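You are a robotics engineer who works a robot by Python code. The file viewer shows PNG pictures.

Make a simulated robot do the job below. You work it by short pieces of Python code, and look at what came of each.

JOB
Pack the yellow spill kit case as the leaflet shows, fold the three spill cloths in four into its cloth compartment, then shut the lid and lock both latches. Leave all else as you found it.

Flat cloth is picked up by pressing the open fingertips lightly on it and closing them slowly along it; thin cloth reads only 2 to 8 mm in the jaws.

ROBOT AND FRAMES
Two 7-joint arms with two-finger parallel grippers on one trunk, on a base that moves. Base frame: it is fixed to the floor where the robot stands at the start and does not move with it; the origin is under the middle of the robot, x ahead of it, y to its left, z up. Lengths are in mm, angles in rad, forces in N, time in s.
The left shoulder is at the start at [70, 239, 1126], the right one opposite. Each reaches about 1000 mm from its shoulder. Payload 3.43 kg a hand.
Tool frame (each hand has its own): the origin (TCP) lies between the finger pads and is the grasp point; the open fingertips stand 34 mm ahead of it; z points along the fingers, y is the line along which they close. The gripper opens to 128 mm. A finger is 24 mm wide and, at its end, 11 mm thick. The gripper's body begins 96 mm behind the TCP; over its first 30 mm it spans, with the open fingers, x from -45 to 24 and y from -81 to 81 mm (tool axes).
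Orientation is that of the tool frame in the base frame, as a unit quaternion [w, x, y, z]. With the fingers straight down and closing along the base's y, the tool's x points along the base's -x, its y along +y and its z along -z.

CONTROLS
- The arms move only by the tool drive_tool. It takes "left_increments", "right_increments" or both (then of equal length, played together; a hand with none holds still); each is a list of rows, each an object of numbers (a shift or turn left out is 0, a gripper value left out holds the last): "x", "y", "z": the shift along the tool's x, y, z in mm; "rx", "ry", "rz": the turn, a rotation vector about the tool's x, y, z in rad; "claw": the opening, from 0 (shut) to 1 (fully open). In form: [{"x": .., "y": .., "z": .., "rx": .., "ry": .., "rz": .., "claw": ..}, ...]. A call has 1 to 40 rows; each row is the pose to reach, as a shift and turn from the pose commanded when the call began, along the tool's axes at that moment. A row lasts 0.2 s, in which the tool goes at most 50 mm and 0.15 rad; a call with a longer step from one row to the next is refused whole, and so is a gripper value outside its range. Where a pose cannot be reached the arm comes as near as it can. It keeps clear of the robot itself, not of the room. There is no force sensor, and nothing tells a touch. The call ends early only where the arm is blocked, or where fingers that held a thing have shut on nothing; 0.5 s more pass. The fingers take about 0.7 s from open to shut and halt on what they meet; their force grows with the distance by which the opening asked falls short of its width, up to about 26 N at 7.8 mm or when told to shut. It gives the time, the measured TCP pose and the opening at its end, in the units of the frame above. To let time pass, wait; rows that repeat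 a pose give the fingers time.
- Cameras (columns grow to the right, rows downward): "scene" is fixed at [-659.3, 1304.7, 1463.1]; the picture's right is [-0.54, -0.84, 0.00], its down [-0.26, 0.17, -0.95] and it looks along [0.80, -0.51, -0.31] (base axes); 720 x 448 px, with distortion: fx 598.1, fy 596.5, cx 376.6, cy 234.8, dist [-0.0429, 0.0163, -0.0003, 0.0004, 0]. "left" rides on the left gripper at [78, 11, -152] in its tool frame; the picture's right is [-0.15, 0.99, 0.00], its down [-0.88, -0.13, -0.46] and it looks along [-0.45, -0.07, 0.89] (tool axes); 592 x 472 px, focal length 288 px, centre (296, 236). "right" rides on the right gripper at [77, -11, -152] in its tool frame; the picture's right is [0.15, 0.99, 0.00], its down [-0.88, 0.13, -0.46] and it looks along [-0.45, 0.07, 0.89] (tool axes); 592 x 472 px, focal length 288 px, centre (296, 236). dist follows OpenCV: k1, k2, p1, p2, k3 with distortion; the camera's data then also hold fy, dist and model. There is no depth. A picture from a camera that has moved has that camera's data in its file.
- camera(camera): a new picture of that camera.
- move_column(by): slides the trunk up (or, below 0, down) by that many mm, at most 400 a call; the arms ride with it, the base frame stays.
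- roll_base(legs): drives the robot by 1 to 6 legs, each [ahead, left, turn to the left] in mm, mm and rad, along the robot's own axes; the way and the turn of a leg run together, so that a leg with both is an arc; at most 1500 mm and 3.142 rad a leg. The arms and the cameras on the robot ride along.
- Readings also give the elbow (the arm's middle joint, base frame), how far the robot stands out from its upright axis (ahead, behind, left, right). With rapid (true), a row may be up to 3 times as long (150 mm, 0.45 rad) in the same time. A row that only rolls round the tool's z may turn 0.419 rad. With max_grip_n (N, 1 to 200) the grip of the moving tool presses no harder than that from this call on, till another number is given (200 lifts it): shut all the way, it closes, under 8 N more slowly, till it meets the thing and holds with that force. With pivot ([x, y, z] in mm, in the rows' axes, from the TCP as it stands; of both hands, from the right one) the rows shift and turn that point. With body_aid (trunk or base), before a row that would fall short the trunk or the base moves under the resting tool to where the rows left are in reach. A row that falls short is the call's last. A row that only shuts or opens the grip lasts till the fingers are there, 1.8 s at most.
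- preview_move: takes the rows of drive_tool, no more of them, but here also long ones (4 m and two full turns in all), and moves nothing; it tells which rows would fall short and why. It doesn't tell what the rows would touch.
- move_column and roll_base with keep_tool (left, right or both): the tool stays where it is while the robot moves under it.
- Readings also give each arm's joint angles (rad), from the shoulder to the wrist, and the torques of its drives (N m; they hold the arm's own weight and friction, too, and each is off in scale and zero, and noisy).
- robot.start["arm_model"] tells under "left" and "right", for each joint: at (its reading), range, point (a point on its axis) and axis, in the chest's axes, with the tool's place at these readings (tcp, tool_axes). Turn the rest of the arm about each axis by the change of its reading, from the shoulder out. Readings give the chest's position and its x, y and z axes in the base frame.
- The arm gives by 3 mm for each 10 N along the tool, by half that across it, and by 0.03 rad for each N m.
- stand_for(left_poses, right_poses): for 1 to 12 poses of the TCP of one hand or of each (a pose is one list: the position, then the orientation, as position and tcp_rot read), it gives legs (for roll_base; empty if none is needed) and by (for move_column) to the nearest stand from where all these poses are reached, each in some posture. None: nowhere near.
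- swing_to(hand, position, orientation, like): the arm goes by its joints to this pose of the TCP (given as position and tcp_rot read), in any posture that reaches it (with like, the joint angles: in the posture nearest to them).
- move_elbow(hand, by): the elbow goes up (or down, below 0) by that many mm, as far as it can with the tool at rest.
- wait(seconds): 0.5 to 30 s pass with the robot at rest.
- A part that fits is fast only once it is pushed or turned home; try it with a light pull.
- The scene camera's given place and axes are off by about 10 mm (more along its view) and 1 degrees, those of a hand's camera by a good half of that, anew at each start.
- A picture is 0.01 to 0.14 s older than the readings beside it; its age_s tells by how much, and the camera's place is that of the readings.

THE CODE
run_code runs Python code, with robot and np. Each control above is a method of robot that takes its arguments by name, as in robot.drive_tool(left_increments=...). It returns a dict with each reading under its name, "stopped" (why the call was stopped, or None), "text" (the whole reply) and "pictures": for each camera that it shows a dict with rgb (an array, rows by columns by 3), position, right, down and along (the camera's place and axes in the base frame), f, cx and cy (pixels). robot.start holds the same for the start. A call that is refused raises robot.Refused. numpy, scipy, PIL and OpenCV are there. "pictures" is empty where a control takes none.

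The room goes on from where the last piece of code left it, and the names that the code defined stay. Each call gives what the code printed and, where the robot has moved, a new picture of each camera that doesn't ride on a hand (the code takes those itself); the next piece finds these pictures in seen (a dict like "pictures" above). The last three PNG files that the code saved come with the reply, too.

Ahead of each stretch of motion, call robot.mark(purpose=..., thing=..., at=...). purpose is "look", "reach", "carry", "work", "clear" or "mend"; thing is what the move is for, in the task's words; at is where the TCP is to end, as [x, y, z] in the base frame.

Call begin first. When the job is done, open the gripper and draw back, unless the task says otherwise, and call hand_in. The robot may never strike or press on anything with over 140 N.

Request:
begin()

```text
The code runs in /workdir/runs/start0.
clock: 0.0
left_position: [548.5, 287.9, 1129.8]
left_tcp_rot: [-0.001, -0.001, 1.0, -0.001]
left_finger_gap: 128.0
left_joint angles: [2.234, 0.833, -1.847, 1.791, -1.098, 1.696, -2.213]
left_joint torques: [28.45, -8.76, 14.12, -1.93, 0.06, -0.22, 0.22]
left_elbow: [321.0, 535.0, 1311.0]
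right_position: [516.0, -81.6, 1166.1]
right_tcp_rot: [0.0, 0.001, 1.0, 0.0]
right_finger_gap: 128.0
right_joint angles: [2.053, 0.45, -1.456, 1.752, -1.077, 1.794, -1.756]
right_joint torques: [24.96, -0.85, 8.4, -3.79, 0.1, -0.11, -0.19]
right_elbow: [423.0, -397.0, 1315.0]
trunk travel left (down, up): [-606.0, 334.0]
robot x, y, heading: [-5.4, 1.8, 0.001]
stands out: [600.0, 300.0, 620.0, 460.0]
chest position: [4.5, 0.9, 1125.7]
chest axes: [[1.0, 0.0, -0.004], [-0.0001, 1.0, -0.0008], [0.004, 0.0008, 1.0]]
at 0 s; pictures: scene
```

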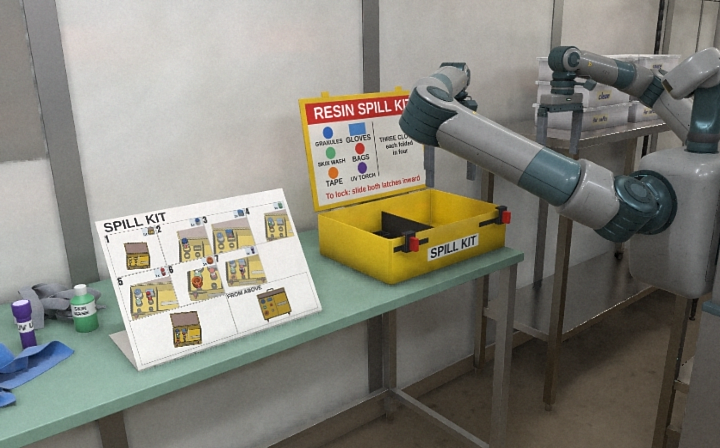

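```python
from PIL import Image
import json
print(robot.start.keys())
for k,v in robot.start.items():
    if k not in('pictures','text'): print(k, v)
P={}
for c in ['scene','left','right']:
    r=robot.camera(camera=c)
    p=r['pictures'][c]; P[c]=p
    print(c,{k:v for k,v in p.items() if k!='rgb'})
    im=Image.fromarray(p['rgb'])
    im.resize((im.width*2,im.height*2),Image.LANCZOS).save(f'{c}0.png')
```

```text
dict_keys(['stopped', 'text', 'clock', 'left_position', 'left_tcp_rot', 'left_finger_gap', 'left_joint angles', 'left_joint torques', 'left_elbow', 'right_position', 'right_tcp_rot', 'right_finger_gap', 'right_joint angles', 'right_joint torques', 'right_elbow', 'trunk travel left (down, up)', 'robot x, y, heading', 'stands out', 'chest position', 'chest axes', 'pictures', 'arm_model'])
stopped None
clock 0.0
left_position [548.5, 287.9, 1129.8]
left_tcp_rot [-0.001, -0.001, 1.0, -0.001]
left_finger_gap 128.0
left_joint angles [2.234, 0.833, -1.847, 1.791, -1.098, 1.696, -2.213]
left_joint torques [28.45, -8.76, 14.12, -1.93, 0.06, -0.22, 0.22]
left_elbow [321.0, 535.0, 1311.0]
right_position [516.0, -81.6, 1166.1]
right_tcp_rot [0.0, 0.001, 1.0, 0.0]
right_finger_gap 128.0
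right_joint angles [2.053, 0.45, -1.456, 1.752, -1.077, 1.794, -1.756]
right_joint torques [24.96, -0.85, 8.4, -3.79, 0.1, -0.11, -0.19]
right_elbow [423.0, -397.0, 1315.0]
trunk travel left (down, up) [-606.0, 334.0]
robot x, y, heading [-5.4, 1.8, 0.001]
stands out [600.0, 300.0, 620.0, 460.0]
chest position [4.5, 0.9, 1125.7]
chest axes [[1.0, 0.0, -0.004], [-0.0001, 1.0, -0.0008], [0.004, 0.0008, 1.0]]
arm_model {'left': {'at': [2.23437, 0.83287, -1.84708, 1.79088, -1.09764, 1.69611, -2.21325], 'range': [[-1.15192, 2.96706], [-0.40143, 2.56563], [-2.56563, 2.56563], [0.03491, 2.51327], [-2.86234, 2.86234], [-2.00713, 2.00713], [-3.00197, 3.00197]], 'point': [[65.5, 162.4, 0.7], [65.5, 238.6, 0.8], [133.4, 333.6, 54.4], [315.6, 534.3, 186.8], [401.7, 467.8, 215.7], [537.9, 286.2, 245.3], [538.3, 286.2, 190.3]], 'axis': [[0.0, -1.0, -0.0008], [-0.619, -0.0006, 0.7854], [-0.5283, -0.7396, -0.417], [0.437, 0.1842, -0.8804], [-0.595, 0.7933, -0.1294], [0.7996, 0.6005, 0.005], [-0.0066, 0.0005, 1.0]], 'slides': [False, False, False, False, False, False, False], 'tcp': [539.5, 286.1, 9.3], 'tool_axes': [[-1.0, -0.0018, -0.0066], [-0.0018, 1.0, -0.0006], [0.0066, -0.0005, -1.0]]}, 'right': {'at': [2.05268, 0.44995, -1.4556, 1.75301, -1.07687, 1.7935, -1.7558], 'range': [[-1.15192, 2.96706], [-0.40143, 2.56563], [-2.56563, 2.56563], [0.03491, 2.51327], [-2.86234, 2.86234], [-2.00713, 2.00713], [-3.00197, 3.00197]], 'point': [[65.5, -164.2, 0.5], [65.5, -240.3, 0.4], [167.8, -296.2, 54.4], [417.3, -397.6, 190.4], [464.1, -303.0, 229.7], [505.0, -83.7, 280.7], [505.4, -83.6, 225.7]], 'axis': [[0.0, -1.0, -0.0008], [0.467, 0.0007, -0.8842], [0.7963, -0.4352, 0.4202], [-0.5081, -0.1042, 0.855], [0.1786, 0.9583, 0.2229], [-0.9827, 0.1848, -0.0071], [0.0074, 0.0008, -1.0]], 'slides':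 [False, False, False, False, False, False, False], 'tcp': [506.7, -83.5, 44.7], 'tool_axes': [[-1.0, 0.0009, -0.0074], [0.0009, 1.0, 0.0008], [0.0074, 0.0008, -1.0]]}}
scene {'position': array([-659.3, 1304.7, 1463.1]), 'right': array([-0.5405, -0.8413,  0.    ]), 'down': array([-0.2605,  0.1673, -0.9509]), 'along': array([ 0.8   , -0.5139, -0.3096]), 'f': 598.1, 'cx': 376.6, 'cy': 234.8, 'fy': 596.5, 'dist': array([-0.0429,  0.0163, -0.0003,  0.0004,  0.    ]), 'model': 'radial', 'age_s': 0.061}
left {'position': array([ 470.7,  299.8, 1283.3]), 'right': array([ 0.1454,  0.9894, -0.0016]), 'down': array([ 0.8807, -0.1288,  0.4558]), 'along': array([ 0.4508, -0.0677, -0.8901]), 'f': 287.8, 'cx': 296.0, 'cy': 236.0, 'age_s': 0.042}
right {'position': array([ 439.9,  -93.2, 1318.4]), 'right': array([-1.448e-01,  9.895e-01, -4.000e-04]), 'down': array([0.8805, 0.1291, 0.4561]), 'along': array([ 0.4514,  0.0657, -0.8899]), 'f': 287.8, 'cx': 296.0, 'cy': 236.0, 'age_s': 0.02}
at 0 s; pictures: scene0.png, left0.png, right0.png
```

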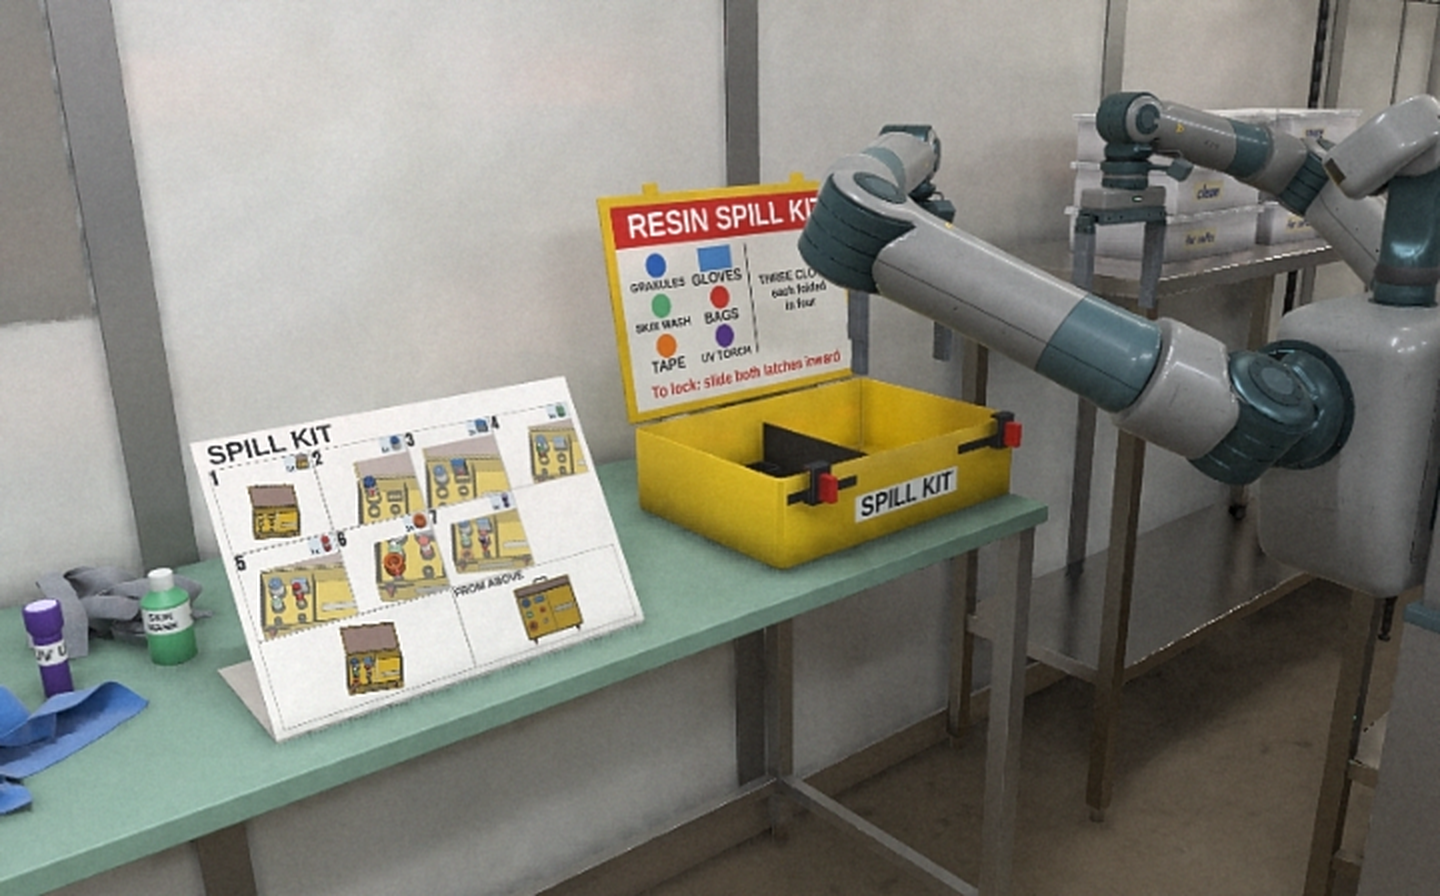

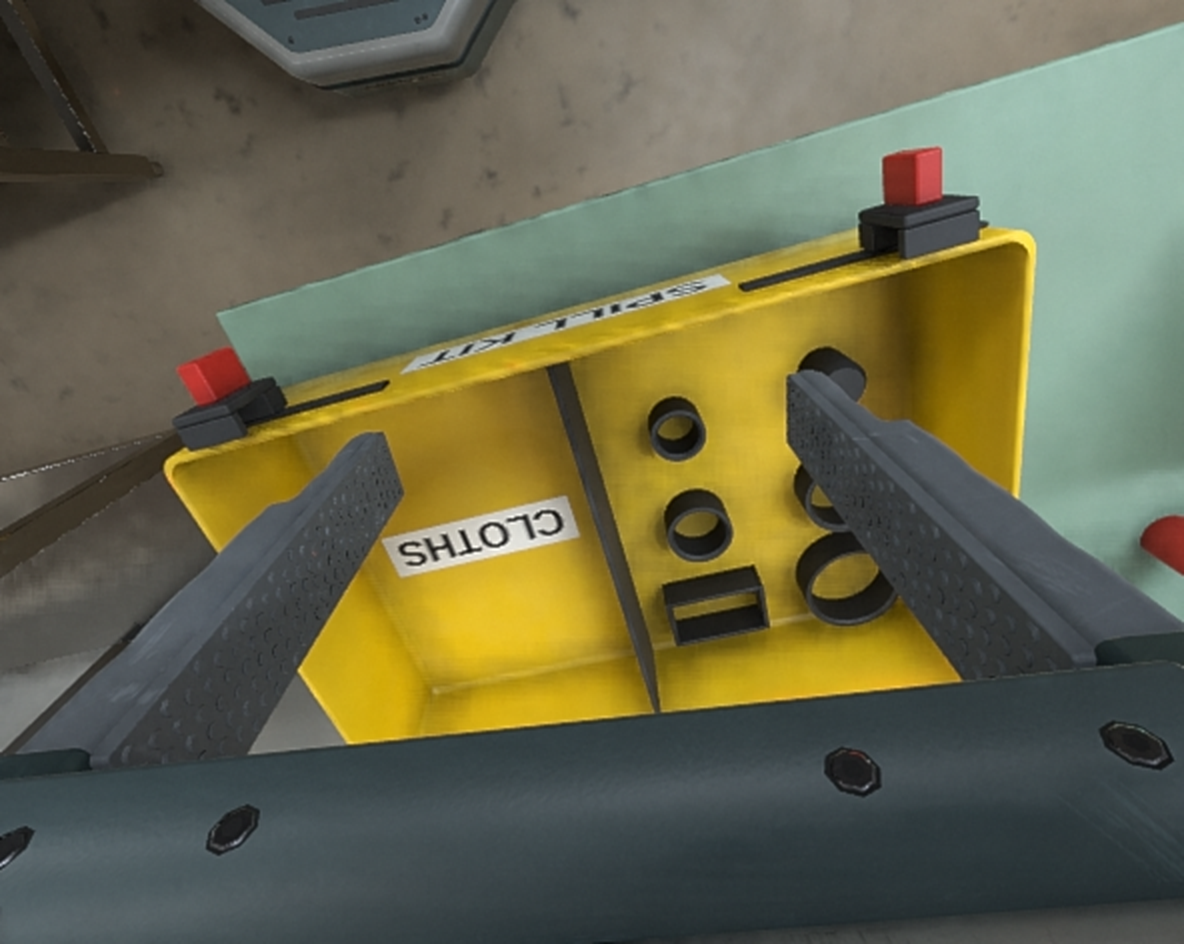

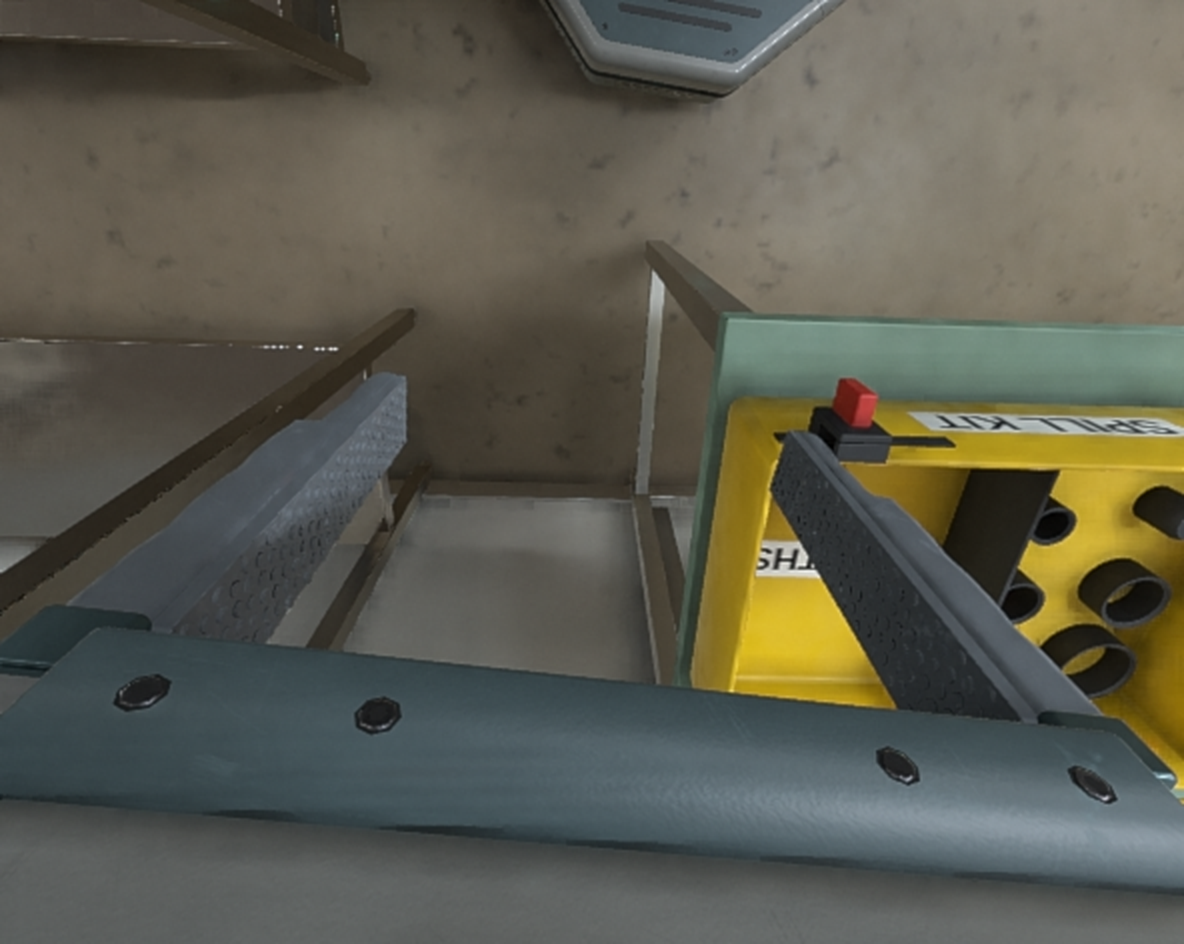

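```python
import cv2
from scipy.spatial.transform import Rotation as Rot
def cam(c,n=1):
    ps=[robot.camera(camera=c)['pictures'][c] for i in range(n)]
    p=dict(ps[-1]); p['rgb']=np.mean([q['rgb'].astype(float) for q in ps],0).round().astype(np.uint8)
    return p
def save(p,name,box=None,s=2,rot=False):
    a=p['rgb'] if isinstance(p,dict) else p
    if box: a=a[box[1]:box[3],box[0]:box[2]]
    a=cv2.resize(a,None,fx=s,fy=s,interpolation=cv2.INTER_CUBIC)
    if rot: a=a[::-1,::-1]
    Image.fromarray(np.ascontiguousarray(a)).save(name)
def ray(p,u,v):
    if 'dist' in p:
        K=np.array([[p['f'],0,p['cx']],[0,p.get('fy',p['f']),p['cy']],[0,0,1]])
        x,y=cv2.undistortPoints(np.array([[[u,v]]],float),K,np.array(p['dist']))[0,0]
    else:
        x=(u-p['cx'])/p['f']; y=(v-p['cy'])/p['f']
    d=np.array(p['along'])+x*np.array(p['right'])+y*np.array(p['down'])
    return np.array(p['position'],float), d/np.linalg.norm(d)
def onz(p,u,v,z):
    o,d=ray(p,u,v); return o+d*(z-o[2])/d[2]
def proj(p,X):
    X=np.atleast_2d(np.array(X,float))-np.array(p['position'])
    c=np.stack([X@p['right'],X@p['down'],X@p['along']],1)
    x=c[:,0]/c[:,2]; y=c[:,1]/c[:,2]
    if 'dist' in p:
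        k1,k2,p1,p2,k3=p['dist']; r2=x*x+y*y; f=1+k1*r2+k2*r2**2+k3*r2**3
        x,y=x*f+2*p1*x*y+p2*(r2+2*x*x), y*f+p1*(r2+2*y*y)+2*p2*x*y
    return np.stack([p['f']*x+p['cx'],p.get('fy',p['f'])*y+p['cy']],1).squeeze()
def tri(*obs):
    A=np.zeros((3,3)); b=np.zeros(3); R=[]
    for p,u,v in obs:
        o,d=ray(p,u,v); M=np.eye(3)-np.outer(d,d); A+=M; b+=M@o; R.append((o,M))
    X=np.linalg.solve(A,b)
    return X.round(1),[round(float(np.linalg.norm(M@(X-o))),1) for o,M in R]
S0=cam('scene',12); L0=cam('left',4); R0=cam('right',4)
save(S0,'a.png',(90,180,330,375),6)
save(S0,'b.png',(290,80,530,295),5)
save(S0,'c.png',(0,260,130,420),7)
# common points
print('table corner',tri((S0,523,254),(L0,109,156.5),(R0,361,157)))
print('red R top',tri((S0,507,212),(L0,107,187),(R0,428,199)))
print('red L top',tri((S0,413,239),(L0,456,85)))
```

```text
table corner (array([520. ,  21.1, 856.1]), [4.1, 4.9, 1.3])
red R top (array([535.5,  85.2, 987.8]), [3.7, 2.4, 2.8])
red L top (array([492.6, 450. , 983.7]), [5.2, 5.2])
at 0 s; pictures: a.png, b.png, c.png
```

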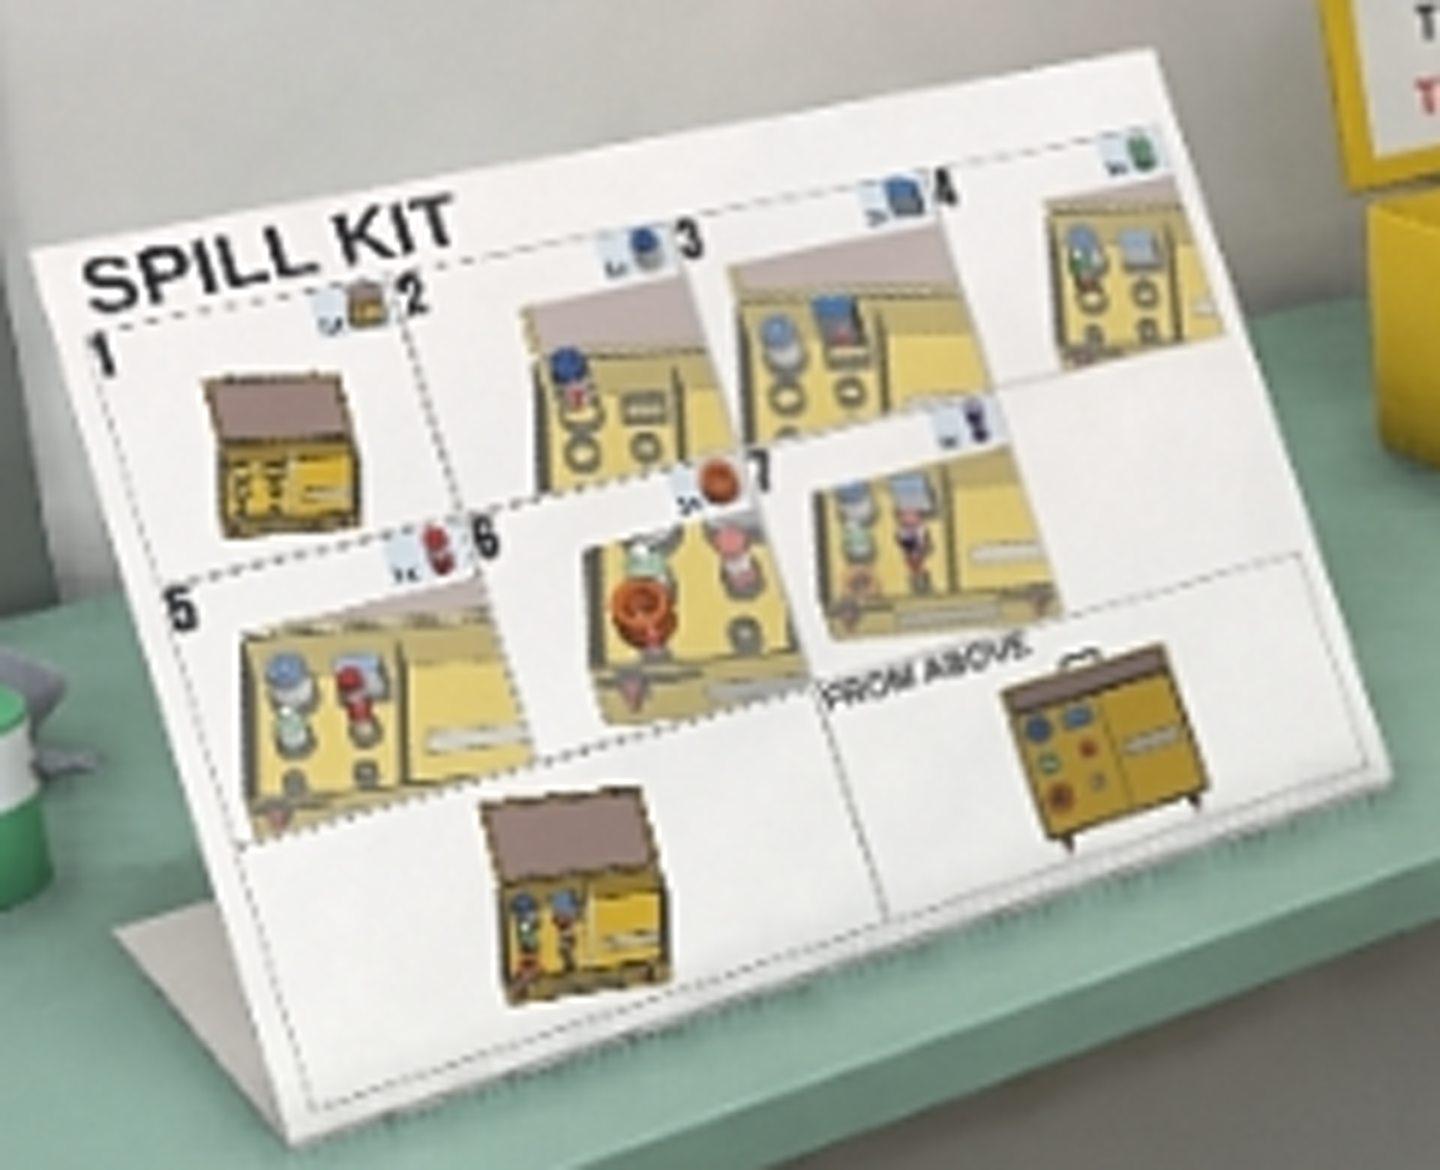

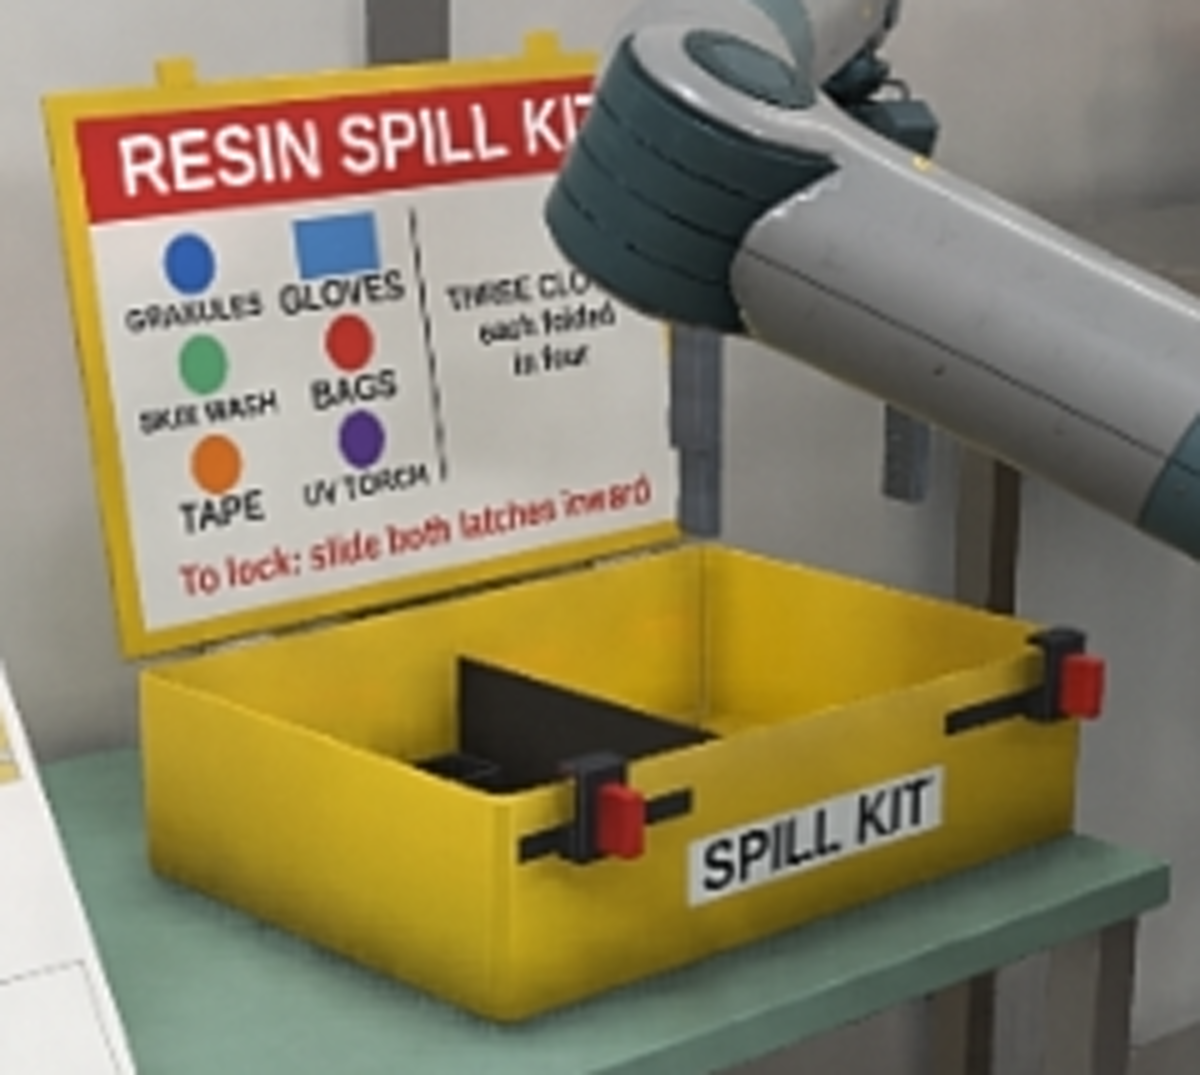

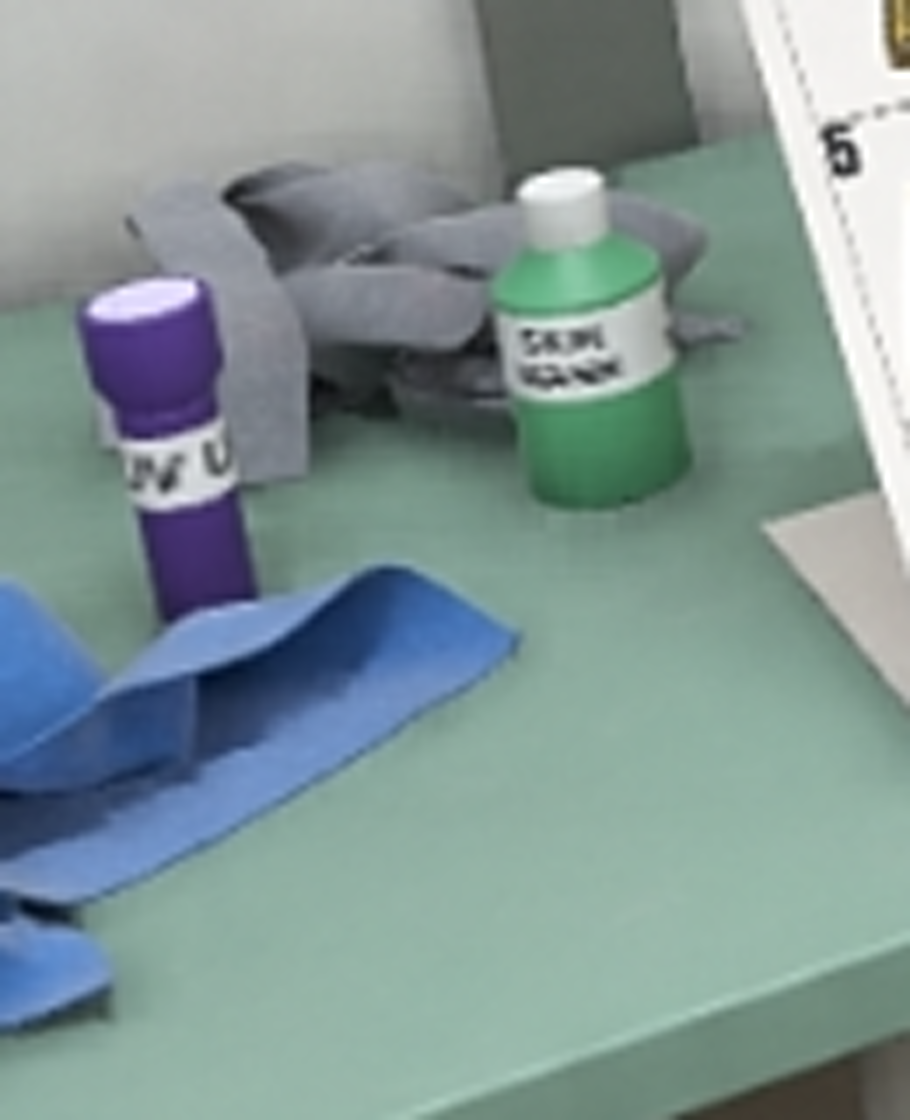

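```python
ZT=856
np.set_printoptions(precision=1,suppress=True)
for n,uv in dict(corner=(523,254),fe1=(0,434),fe2=(260,344),be1=(0,304),be2=(300,233),leafFL=(138,370),leafFR=(322,311),leafBL=(109,335),wash=(86,329),torch=(29,350),grey=(55,318),blue=(74,351),blue2=(15,402),caseFL=(392,284),caseBL=(320,255),caseFR=(505,246)).items():
    print(n,onz(S0,*uv,ZT))
print('L edge',onz(L0,109,156.5,ZT),onz(L0,590,11,ZT),'red',onz(L0,580,270,ZT+80))
print('R edge',onz(R0,361,157,ZT),onz(R0,590,163,ZT),onz(R0,340,340,ZT))
print('floor things R', onz(R0,182,40,0),onz(R0,205,157,0),onz(R0,325,122,0))
print('floor L',onz(L0,79,85,0))
print('floor S',[onz(S0,*uv,0) for uv in [(548,408),(660,448),(618,260),(480,365),(390,415)]])
```

```text
corner [516.3  29.3 856. ]
fe1 [ 355.  1384.4  856. ]
fe2 [416.2 905.3 856. ]
be1 [ 945.7 1368.4  856. ]
be2 [1062.8  500.   856. ]
leafFL [ 444.1 1147.   856. ]
leafFR [489.6 719.6 856. ]
leafBL [ 629.8 1168.8  856. ]
wash [ 687.7 1207.5  856. ]
torch [ 647.4 1323.4  856. ]
grey [ 786.7 1260.9  856. ]
blue [ 592.9 1243.6  856. ]
blue2 [ 446.7 1358.4  856. ]
caseFL [536.9 488.4 856. ]
caseBL [836.8 543.5 856. ]
caseFR [599.1  22.5 856. ]
L edge [518.3  15.6 856. ] [440.2 657.1 856. ] red [760.2 670.1 936. ]
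R edge [520.5  22.4 856. ] [476.7 386.6 856. ] [916.5  74.9 856. ]
floor things R [ 340.1 -548.1    0. ] [ 771.8 -460.3    0. ] [548.3  47.5   0. ]
floor L [ 333.2 -549.     0. ]
floor S [array([ 754.8, -457.3,    0. ]), array([ 338.6, -612.5,    0. ]), array([ 1720.4, -2241.3,     0. ]), array([1175. , -455.9,    0. ]), array([1074.9,  125.4,    0. ])]
at 0 s; pictures: none, as the robot has not moved
```

```python
TH=0.124; C0=np.array([519.,21.,0]); U=np.array([np.cos(TH),np.sin(TH),0]); V=np.array([-np.sin(TH),np.cos(TH),0]); Z=np.array([0,0,1.])
RT=np.stack([U,V,Z],1)
def W(p): return C0+RT@np.array(p,float)      # table -> base
def T(p): return RT.T@(np.array(p,float)-C0)  # base -> table
ST=dict(robot.start)
def upd(r):
    for k,v in r.items():
        if k not in('pictures',): ST[k]=v
    if r.get('stopped'): print('STOPPED:',r['stopped'])
    return r
def base_to(u,v,h=None,**kw):
    h=TH if h is None else h
    x,y,a=ST['robot x, y, heading']; g=W([u,v,0]); d=np.array([g[0]-x,g[1]-y]); t=h-a
    m=a+t/2; k=1 if abs(t)<1e-6 else (t/2)/np.sin(t/2)
    leg=[k*(np.cos(m)*d[0]+np.sin(m)*d[1]),k*(-np.sin(m)*d[0]+np.cos(m)*d[1]),t]
    n=int(np.ceil(np.hypot(leg[0],leg[1])/1490)) or 1
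    r=upd(robot.roll_base(legs=[[float(q/n) for q in leg]]*n,**kw))
    x,y,a=ST['robot x, y, heading']; print('base',T([x,y,0]),round(a,3)); return r
robot.mark(purpose='look',thing='spill kit items on the bench',at=W([125,1090,1330]).tolist())
r=upd(robot.move_column(by=200))
r=base_to(-420,800)
print(r['text'])
L1=cam('left',4); R1=cam('right',4)
save(L1,'l.png',rot=True); save(R1,'r.png',rot=True)
```

```text
base [-421.5  770.2    0. ] 0.13
clock: 7.0
left_position: [512.2, 1088.2, 1330.6]
left_tcp_rot: [-0.001, -0.066, 0.998, -0.001]
left_finger_gap: 128.0
left_joint angles: [2.238, 0.833, -1.848, 1.791, -1.094, 1.696, -2.213]
left_joint torques: [28.17, -8.49, 13.06, -2.51, 0.0, -0.12, 0.15]
left_elbow: [254.0, 1305.0, 1511.0]
right_position: [528.4, 717.7, 1366.6]
right_tcp_rot: [-0.001, -0.065, 0.998, 0.0]
right_finger_gap: 128.0
right_joint angles: [2.054, 0.45, -1.454, 1.752, -1.073, 1.796, -1.754]
right_joint torques: [24.31, -1.45, 7.95, -3.83, -0.06, -0.22, -0.16]
right_elbow: [477.0, 395.0, 1514.9]
trunk travel left (down, up): [-805.0, 135.0]
robot x, y, heading: [5.5, 733.2, 0.13]
stands out: [600.0, 300.0, 620.0, 470.0]
chest position: [11.3, 732.8, 1325.0]
chest axes: [[0.9913, 0.1317, -0.0036], [-0.1317, 0.9913, 0.0004], [0.0036, 0.0, 1.0]]
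at 7 s; pictures: scene, l.png, r.png
```

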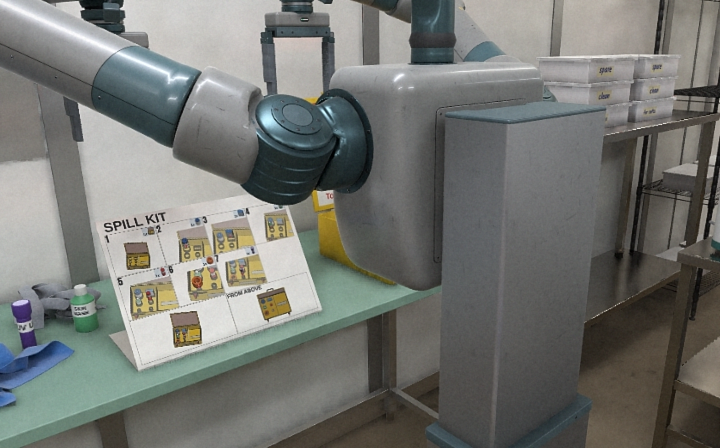

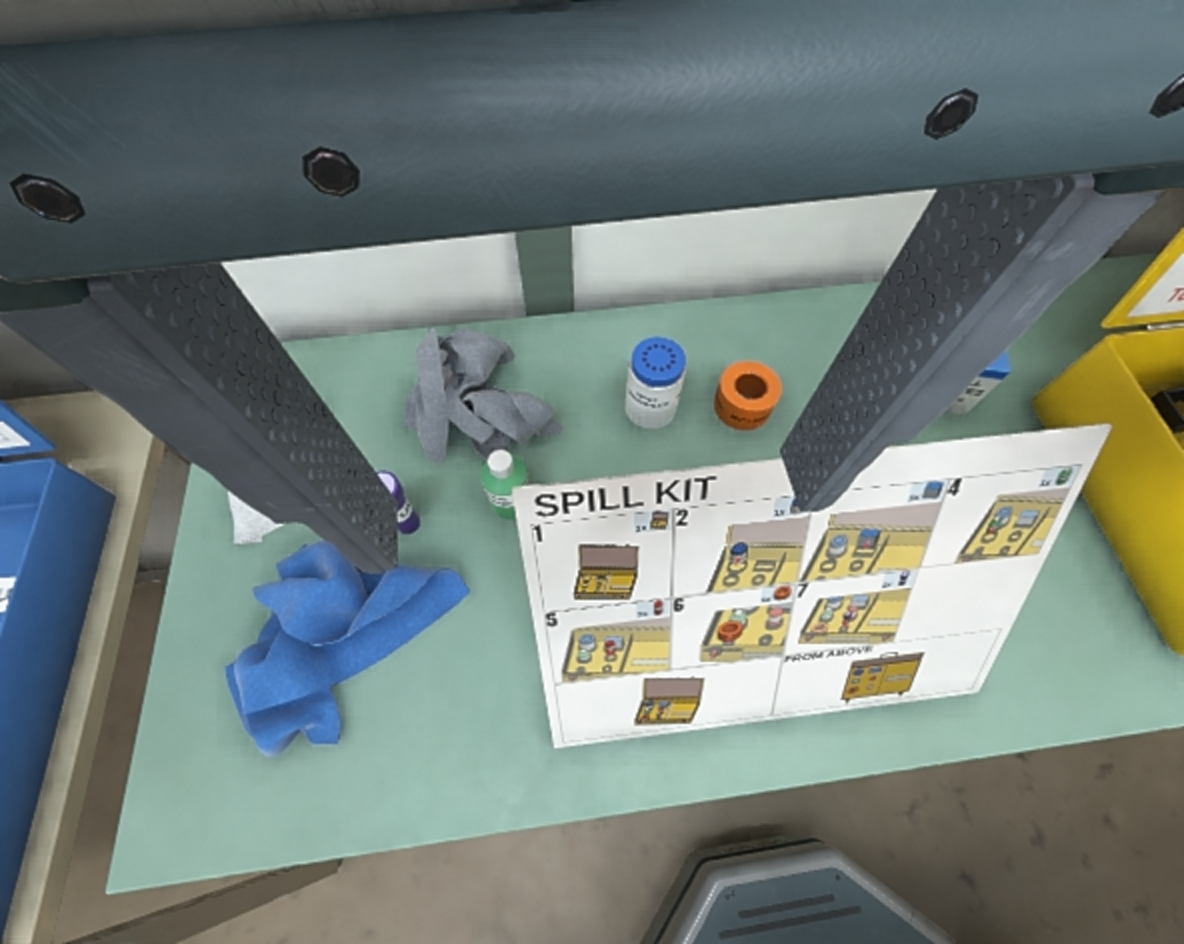

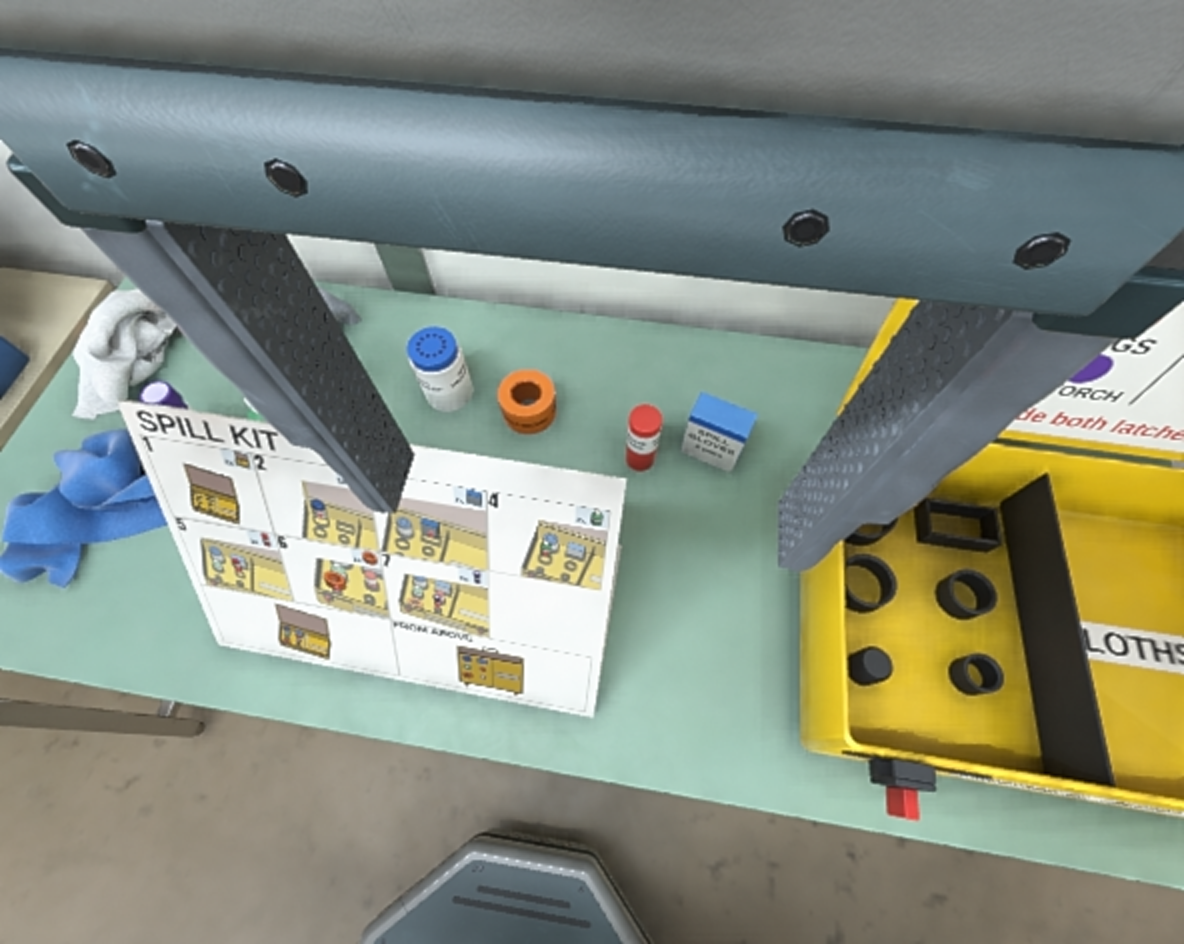

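```python
def uv(X,Y): return (591.25-X/2,471.25-Y/2)
def ortho(p,z,ur,vr,s=2,grid=50,name=None,marks=()):
    us=np.arange(ur[1],ur[0],-1/s); vs=np.arange(vr[1],vr[0],-1/s)
    VV,UU=np.meshgrid(vs,us); Pt=np.stack([UU.ravel(),VV.ravel(),np.full(UU.size,z)],1)@RT.T+C0
    q=proj(p,Pt).reshape(*UU.shape,2).astype(np.float32)
    behind=((Pt-p['position'])@p['along']).reshape(UU.shape)<=0; q[behind]=-10
    a=cv2.remap(p['rgb'],q[...,0],q[...,1],cv2.INTER_CUBIC).copy()
    if grid:
        o=a.copy()
        for u in range(int(np.ceil(ur[0]/grid))*grid,int(ur[1])+1,grid):
            y=int(round((ur[1]-u)*s)); cv2.line(o,(0,y),(a.shape[1],y),(255,255,255),1)
        for v in range(int(np.ceil(vr[0]/grid))*grid,int(vr[1])+1,grid):
            x=int(round((vr[1]-v)*s)); cv2.line(o,(x,0),(x,a.shape[0]),(255,255,255),1)
        a=cv2.addWeighted(a,.7,o,.3,0)
        for u in range(int(np.ceil(ur[0]/grid))*grid,int(ur[1])+1,grid):
            cv2.putText(a,str(u),(2,int((ur[1]-u)*s)-2),0,.42,(255,0,255),1,cv2.LINE_AA)
        for v in range(int(np.ceil(vr[0]/grid))*grid,int(vr[1])+1,grid):
            cv2.putText(a,str(v),(int((vr[1]-v)*s)+2,12),0,.42,(255,0,255),1,cv2.LINE_AA)
    for m in marks: cv2.drawMarker(a,(int((vr[1]-m[1])*s),int((ur[1]-m[0])*s)),(255,0,0),0,12,1)
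    if name: Image.fromarray(a).save(name)
    return a
def ttri(*o):
    X,e=tri(*o); return T(X).round(1),e
print('gran top',ttri((L1,*uv(658.5,357)),(R1,*uv(432,345))))
print('tape top',ttri((L1,*uv(750,384)),(R1,*uv(527,391))))
print('torch top',ttri((R1,*uv(156,392)),(S0,20.5,303)))
print('wash top',ttri((L1,*uv(499,460)),(S0,80,286)))
print('leaf TL',ttri((L1,*uv(513,487)),(R1,*uv(121,404)),(S0,95,221)))
print('leaf TR',ttri((L1,*uv(1110,425)),(R1,*uv(626,479)),(S0,282.5,187.5)))
print('leaf BL',ttri((L1,*uv(554,747)),(R1,*uv(219,644)),(S0,138,370)))
print('leaf BR',ttri((L1,*uv(978,692)),(R1,*uv(594,716)),(S0,322,310)))
print('peg top',ttri((L0,413,183),(R1,*uv(868,666)),(R0,579,252)))
print('torch holder top',ttri((L0,338.5,216),(R1,*uv(978,676))))
print('bag holder top',ttri((L0,349.5,265.5),(R1,*uv(968,595))))
print('red L',ttri((L0,456,85),(R1,*uv(904,803)),(S0,413,239)))
for n,(X,Y) in dict(FL=(108,892),BL=(190,465),blue=(468,592)).items(): print(n,T(onz(L1,*uv(X,Y),856)))
a=ortho(L1,856,(-50,700),(500,1650),1.1,name='l.png'); a=ortho(R1,856,(-50,700),(100,1550),1,name='r.png')
```

```text
gran top (array([441.4, 938.2, 964.6]), [0.9, 0.9])
tape top (array([427.2, 822.7, 911.6]), [0.2, 0.2])
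torch top (array([ 341.2, 1266.4,  939. ]), [3.5, 3.5])
wash top (array([ 352.6, 1136.6,  941. ]), [9.7, 9.7])
leaf TL (array([ 230. , 1111.2, 1115.4]), [10.2, 4.2, 12.4])
leaf TR (array([ 212.9,  683.3, 1130.7]), [9.5, 2.7, 11.4])
leaf BL (array([  73.8, 1113.5,  848.3]), [10.8, 2.5, 10.4])
leaf BR (array([ 63.6, 681.7, 858.8]), [11.3, 2.4, 10.8])
peg top (array([152.9, 405.5, 880. ]), [8.3, 5.8, 3.9])
torch holder top (array([161. , 297.8, 898.2]), [0.5, 0.5])
bag holder top (array([245.6, 297.6, 902. ]), [1.4, 1.4])
red L (array([ 28.9, 426.8, 984.4]), [6.2, 3.3, 4.9])
FL [   6.9 1510.   856. ]
BL [ 440.8 1513.2  856. ]
blue [ 234.7 1181.1  856. ]
at 7 s; pictures: l.png, r.png
```

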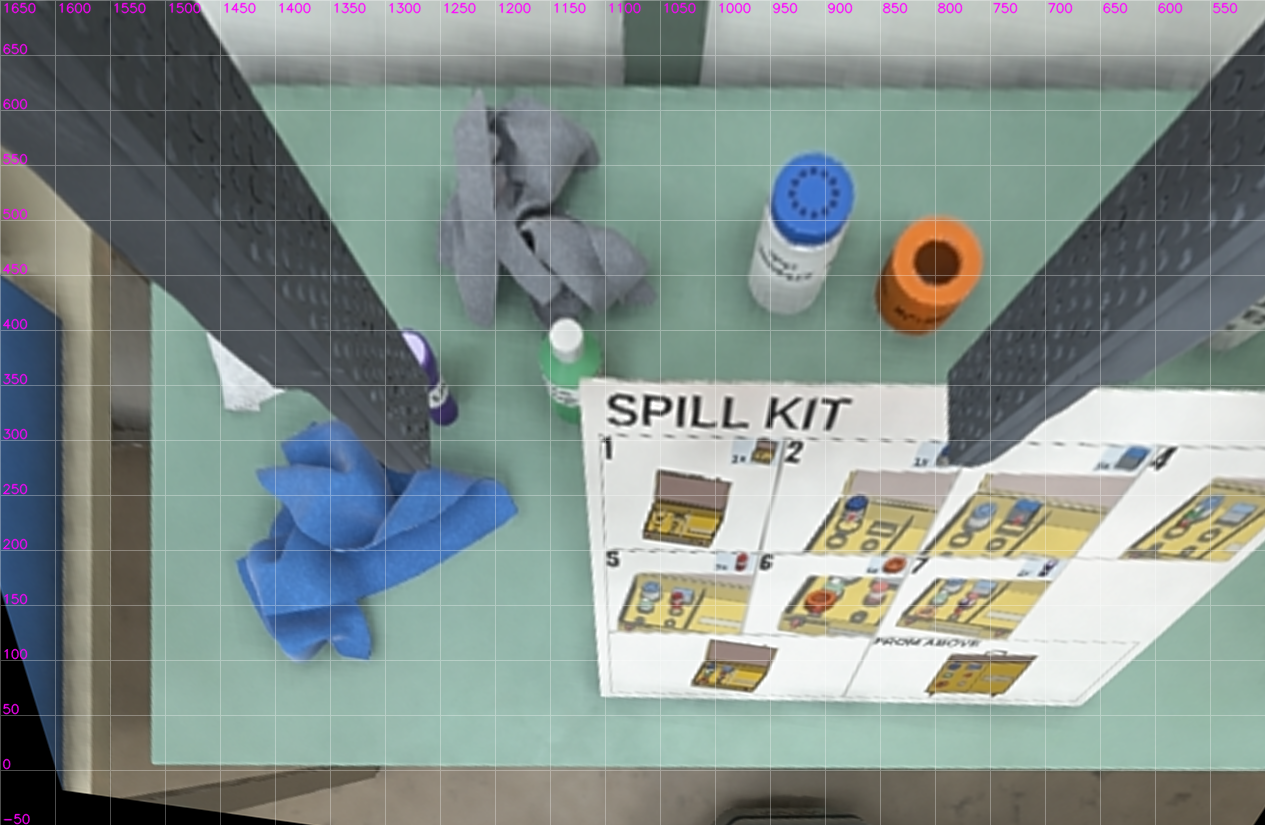

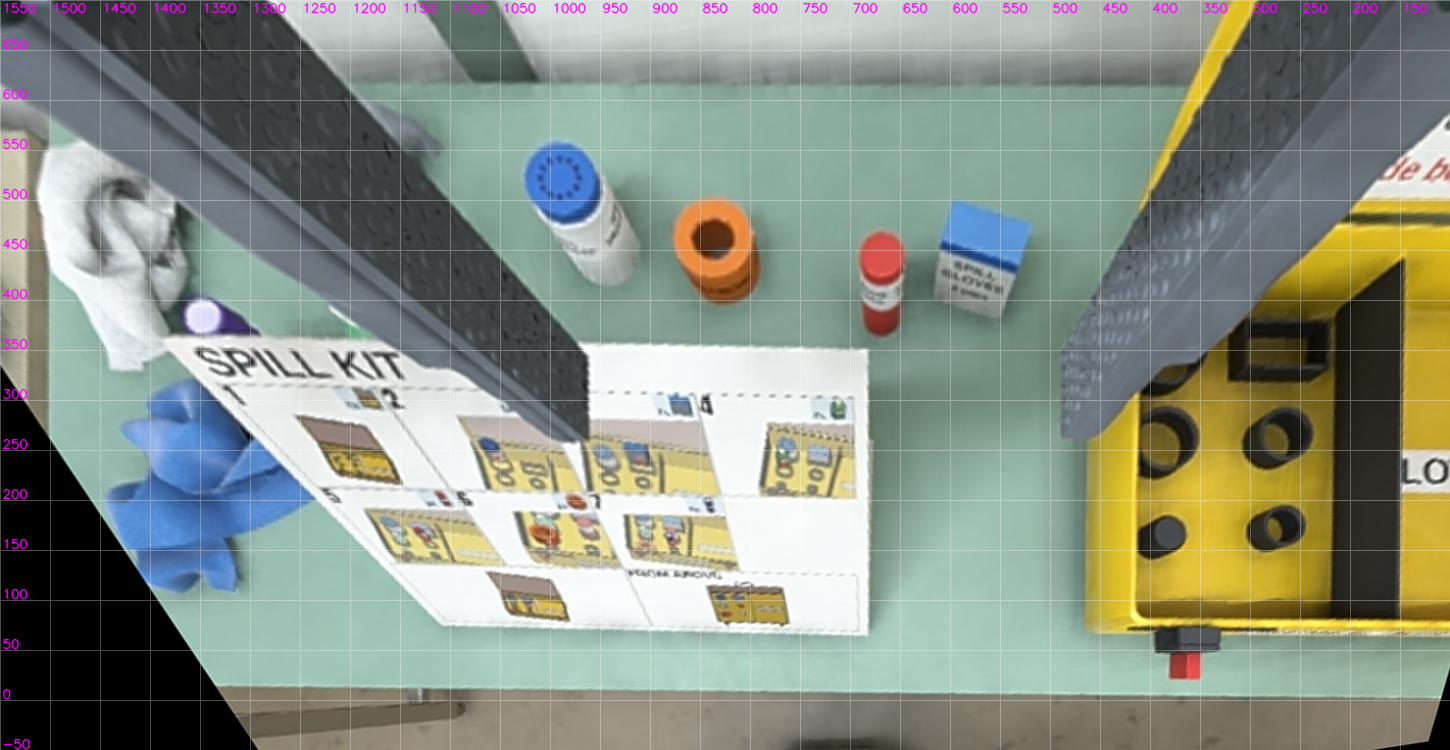

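```python
def rectify(p,quad,w,h):
    M=cv2.getPerspectiveTransform(np.float32([[0,0],[w,0],[w,h],[0,h]]),np.float32(quad))
    return cv2.warpPerspective(p['rgb'],M,(w,h),flags=cv2.INTER_CUBIC|cv2.WARP_INVERSE_MAP)
L1=cam('left',10); R1=cam('right',10)
a=rectify(L1,[uv(513,487),uv(1110,425),uv(978,692),uv(554,747)],1400,990)
Image.fromarray(a).save('a.png')
b=np.hstack([ortho(L0,900,(50,420),(200,480),2.5,grid=20),ortho(R1,900,(50,420),(200,480),2.5,grid=20)])
Image.fromarray(b).save('b.png')
print(json.dumps(robot.preview_move(right_increments=[{'x':-300,'y':200,'z':300}])['text']))
```

```text
"right hand would fall short: row 1 (row 1: joint 2 at its end (1 is at the shoulder); short by 76.0 mm and 0.0 rad; no clear posture reaches the last pose from here; it does with the base 200.0 mm ahead and 0.0 to the left; with body_aid the robot looks for a place from which the rows are in reach)"
at 7 s; pictures: scene, a.png, b.png
```

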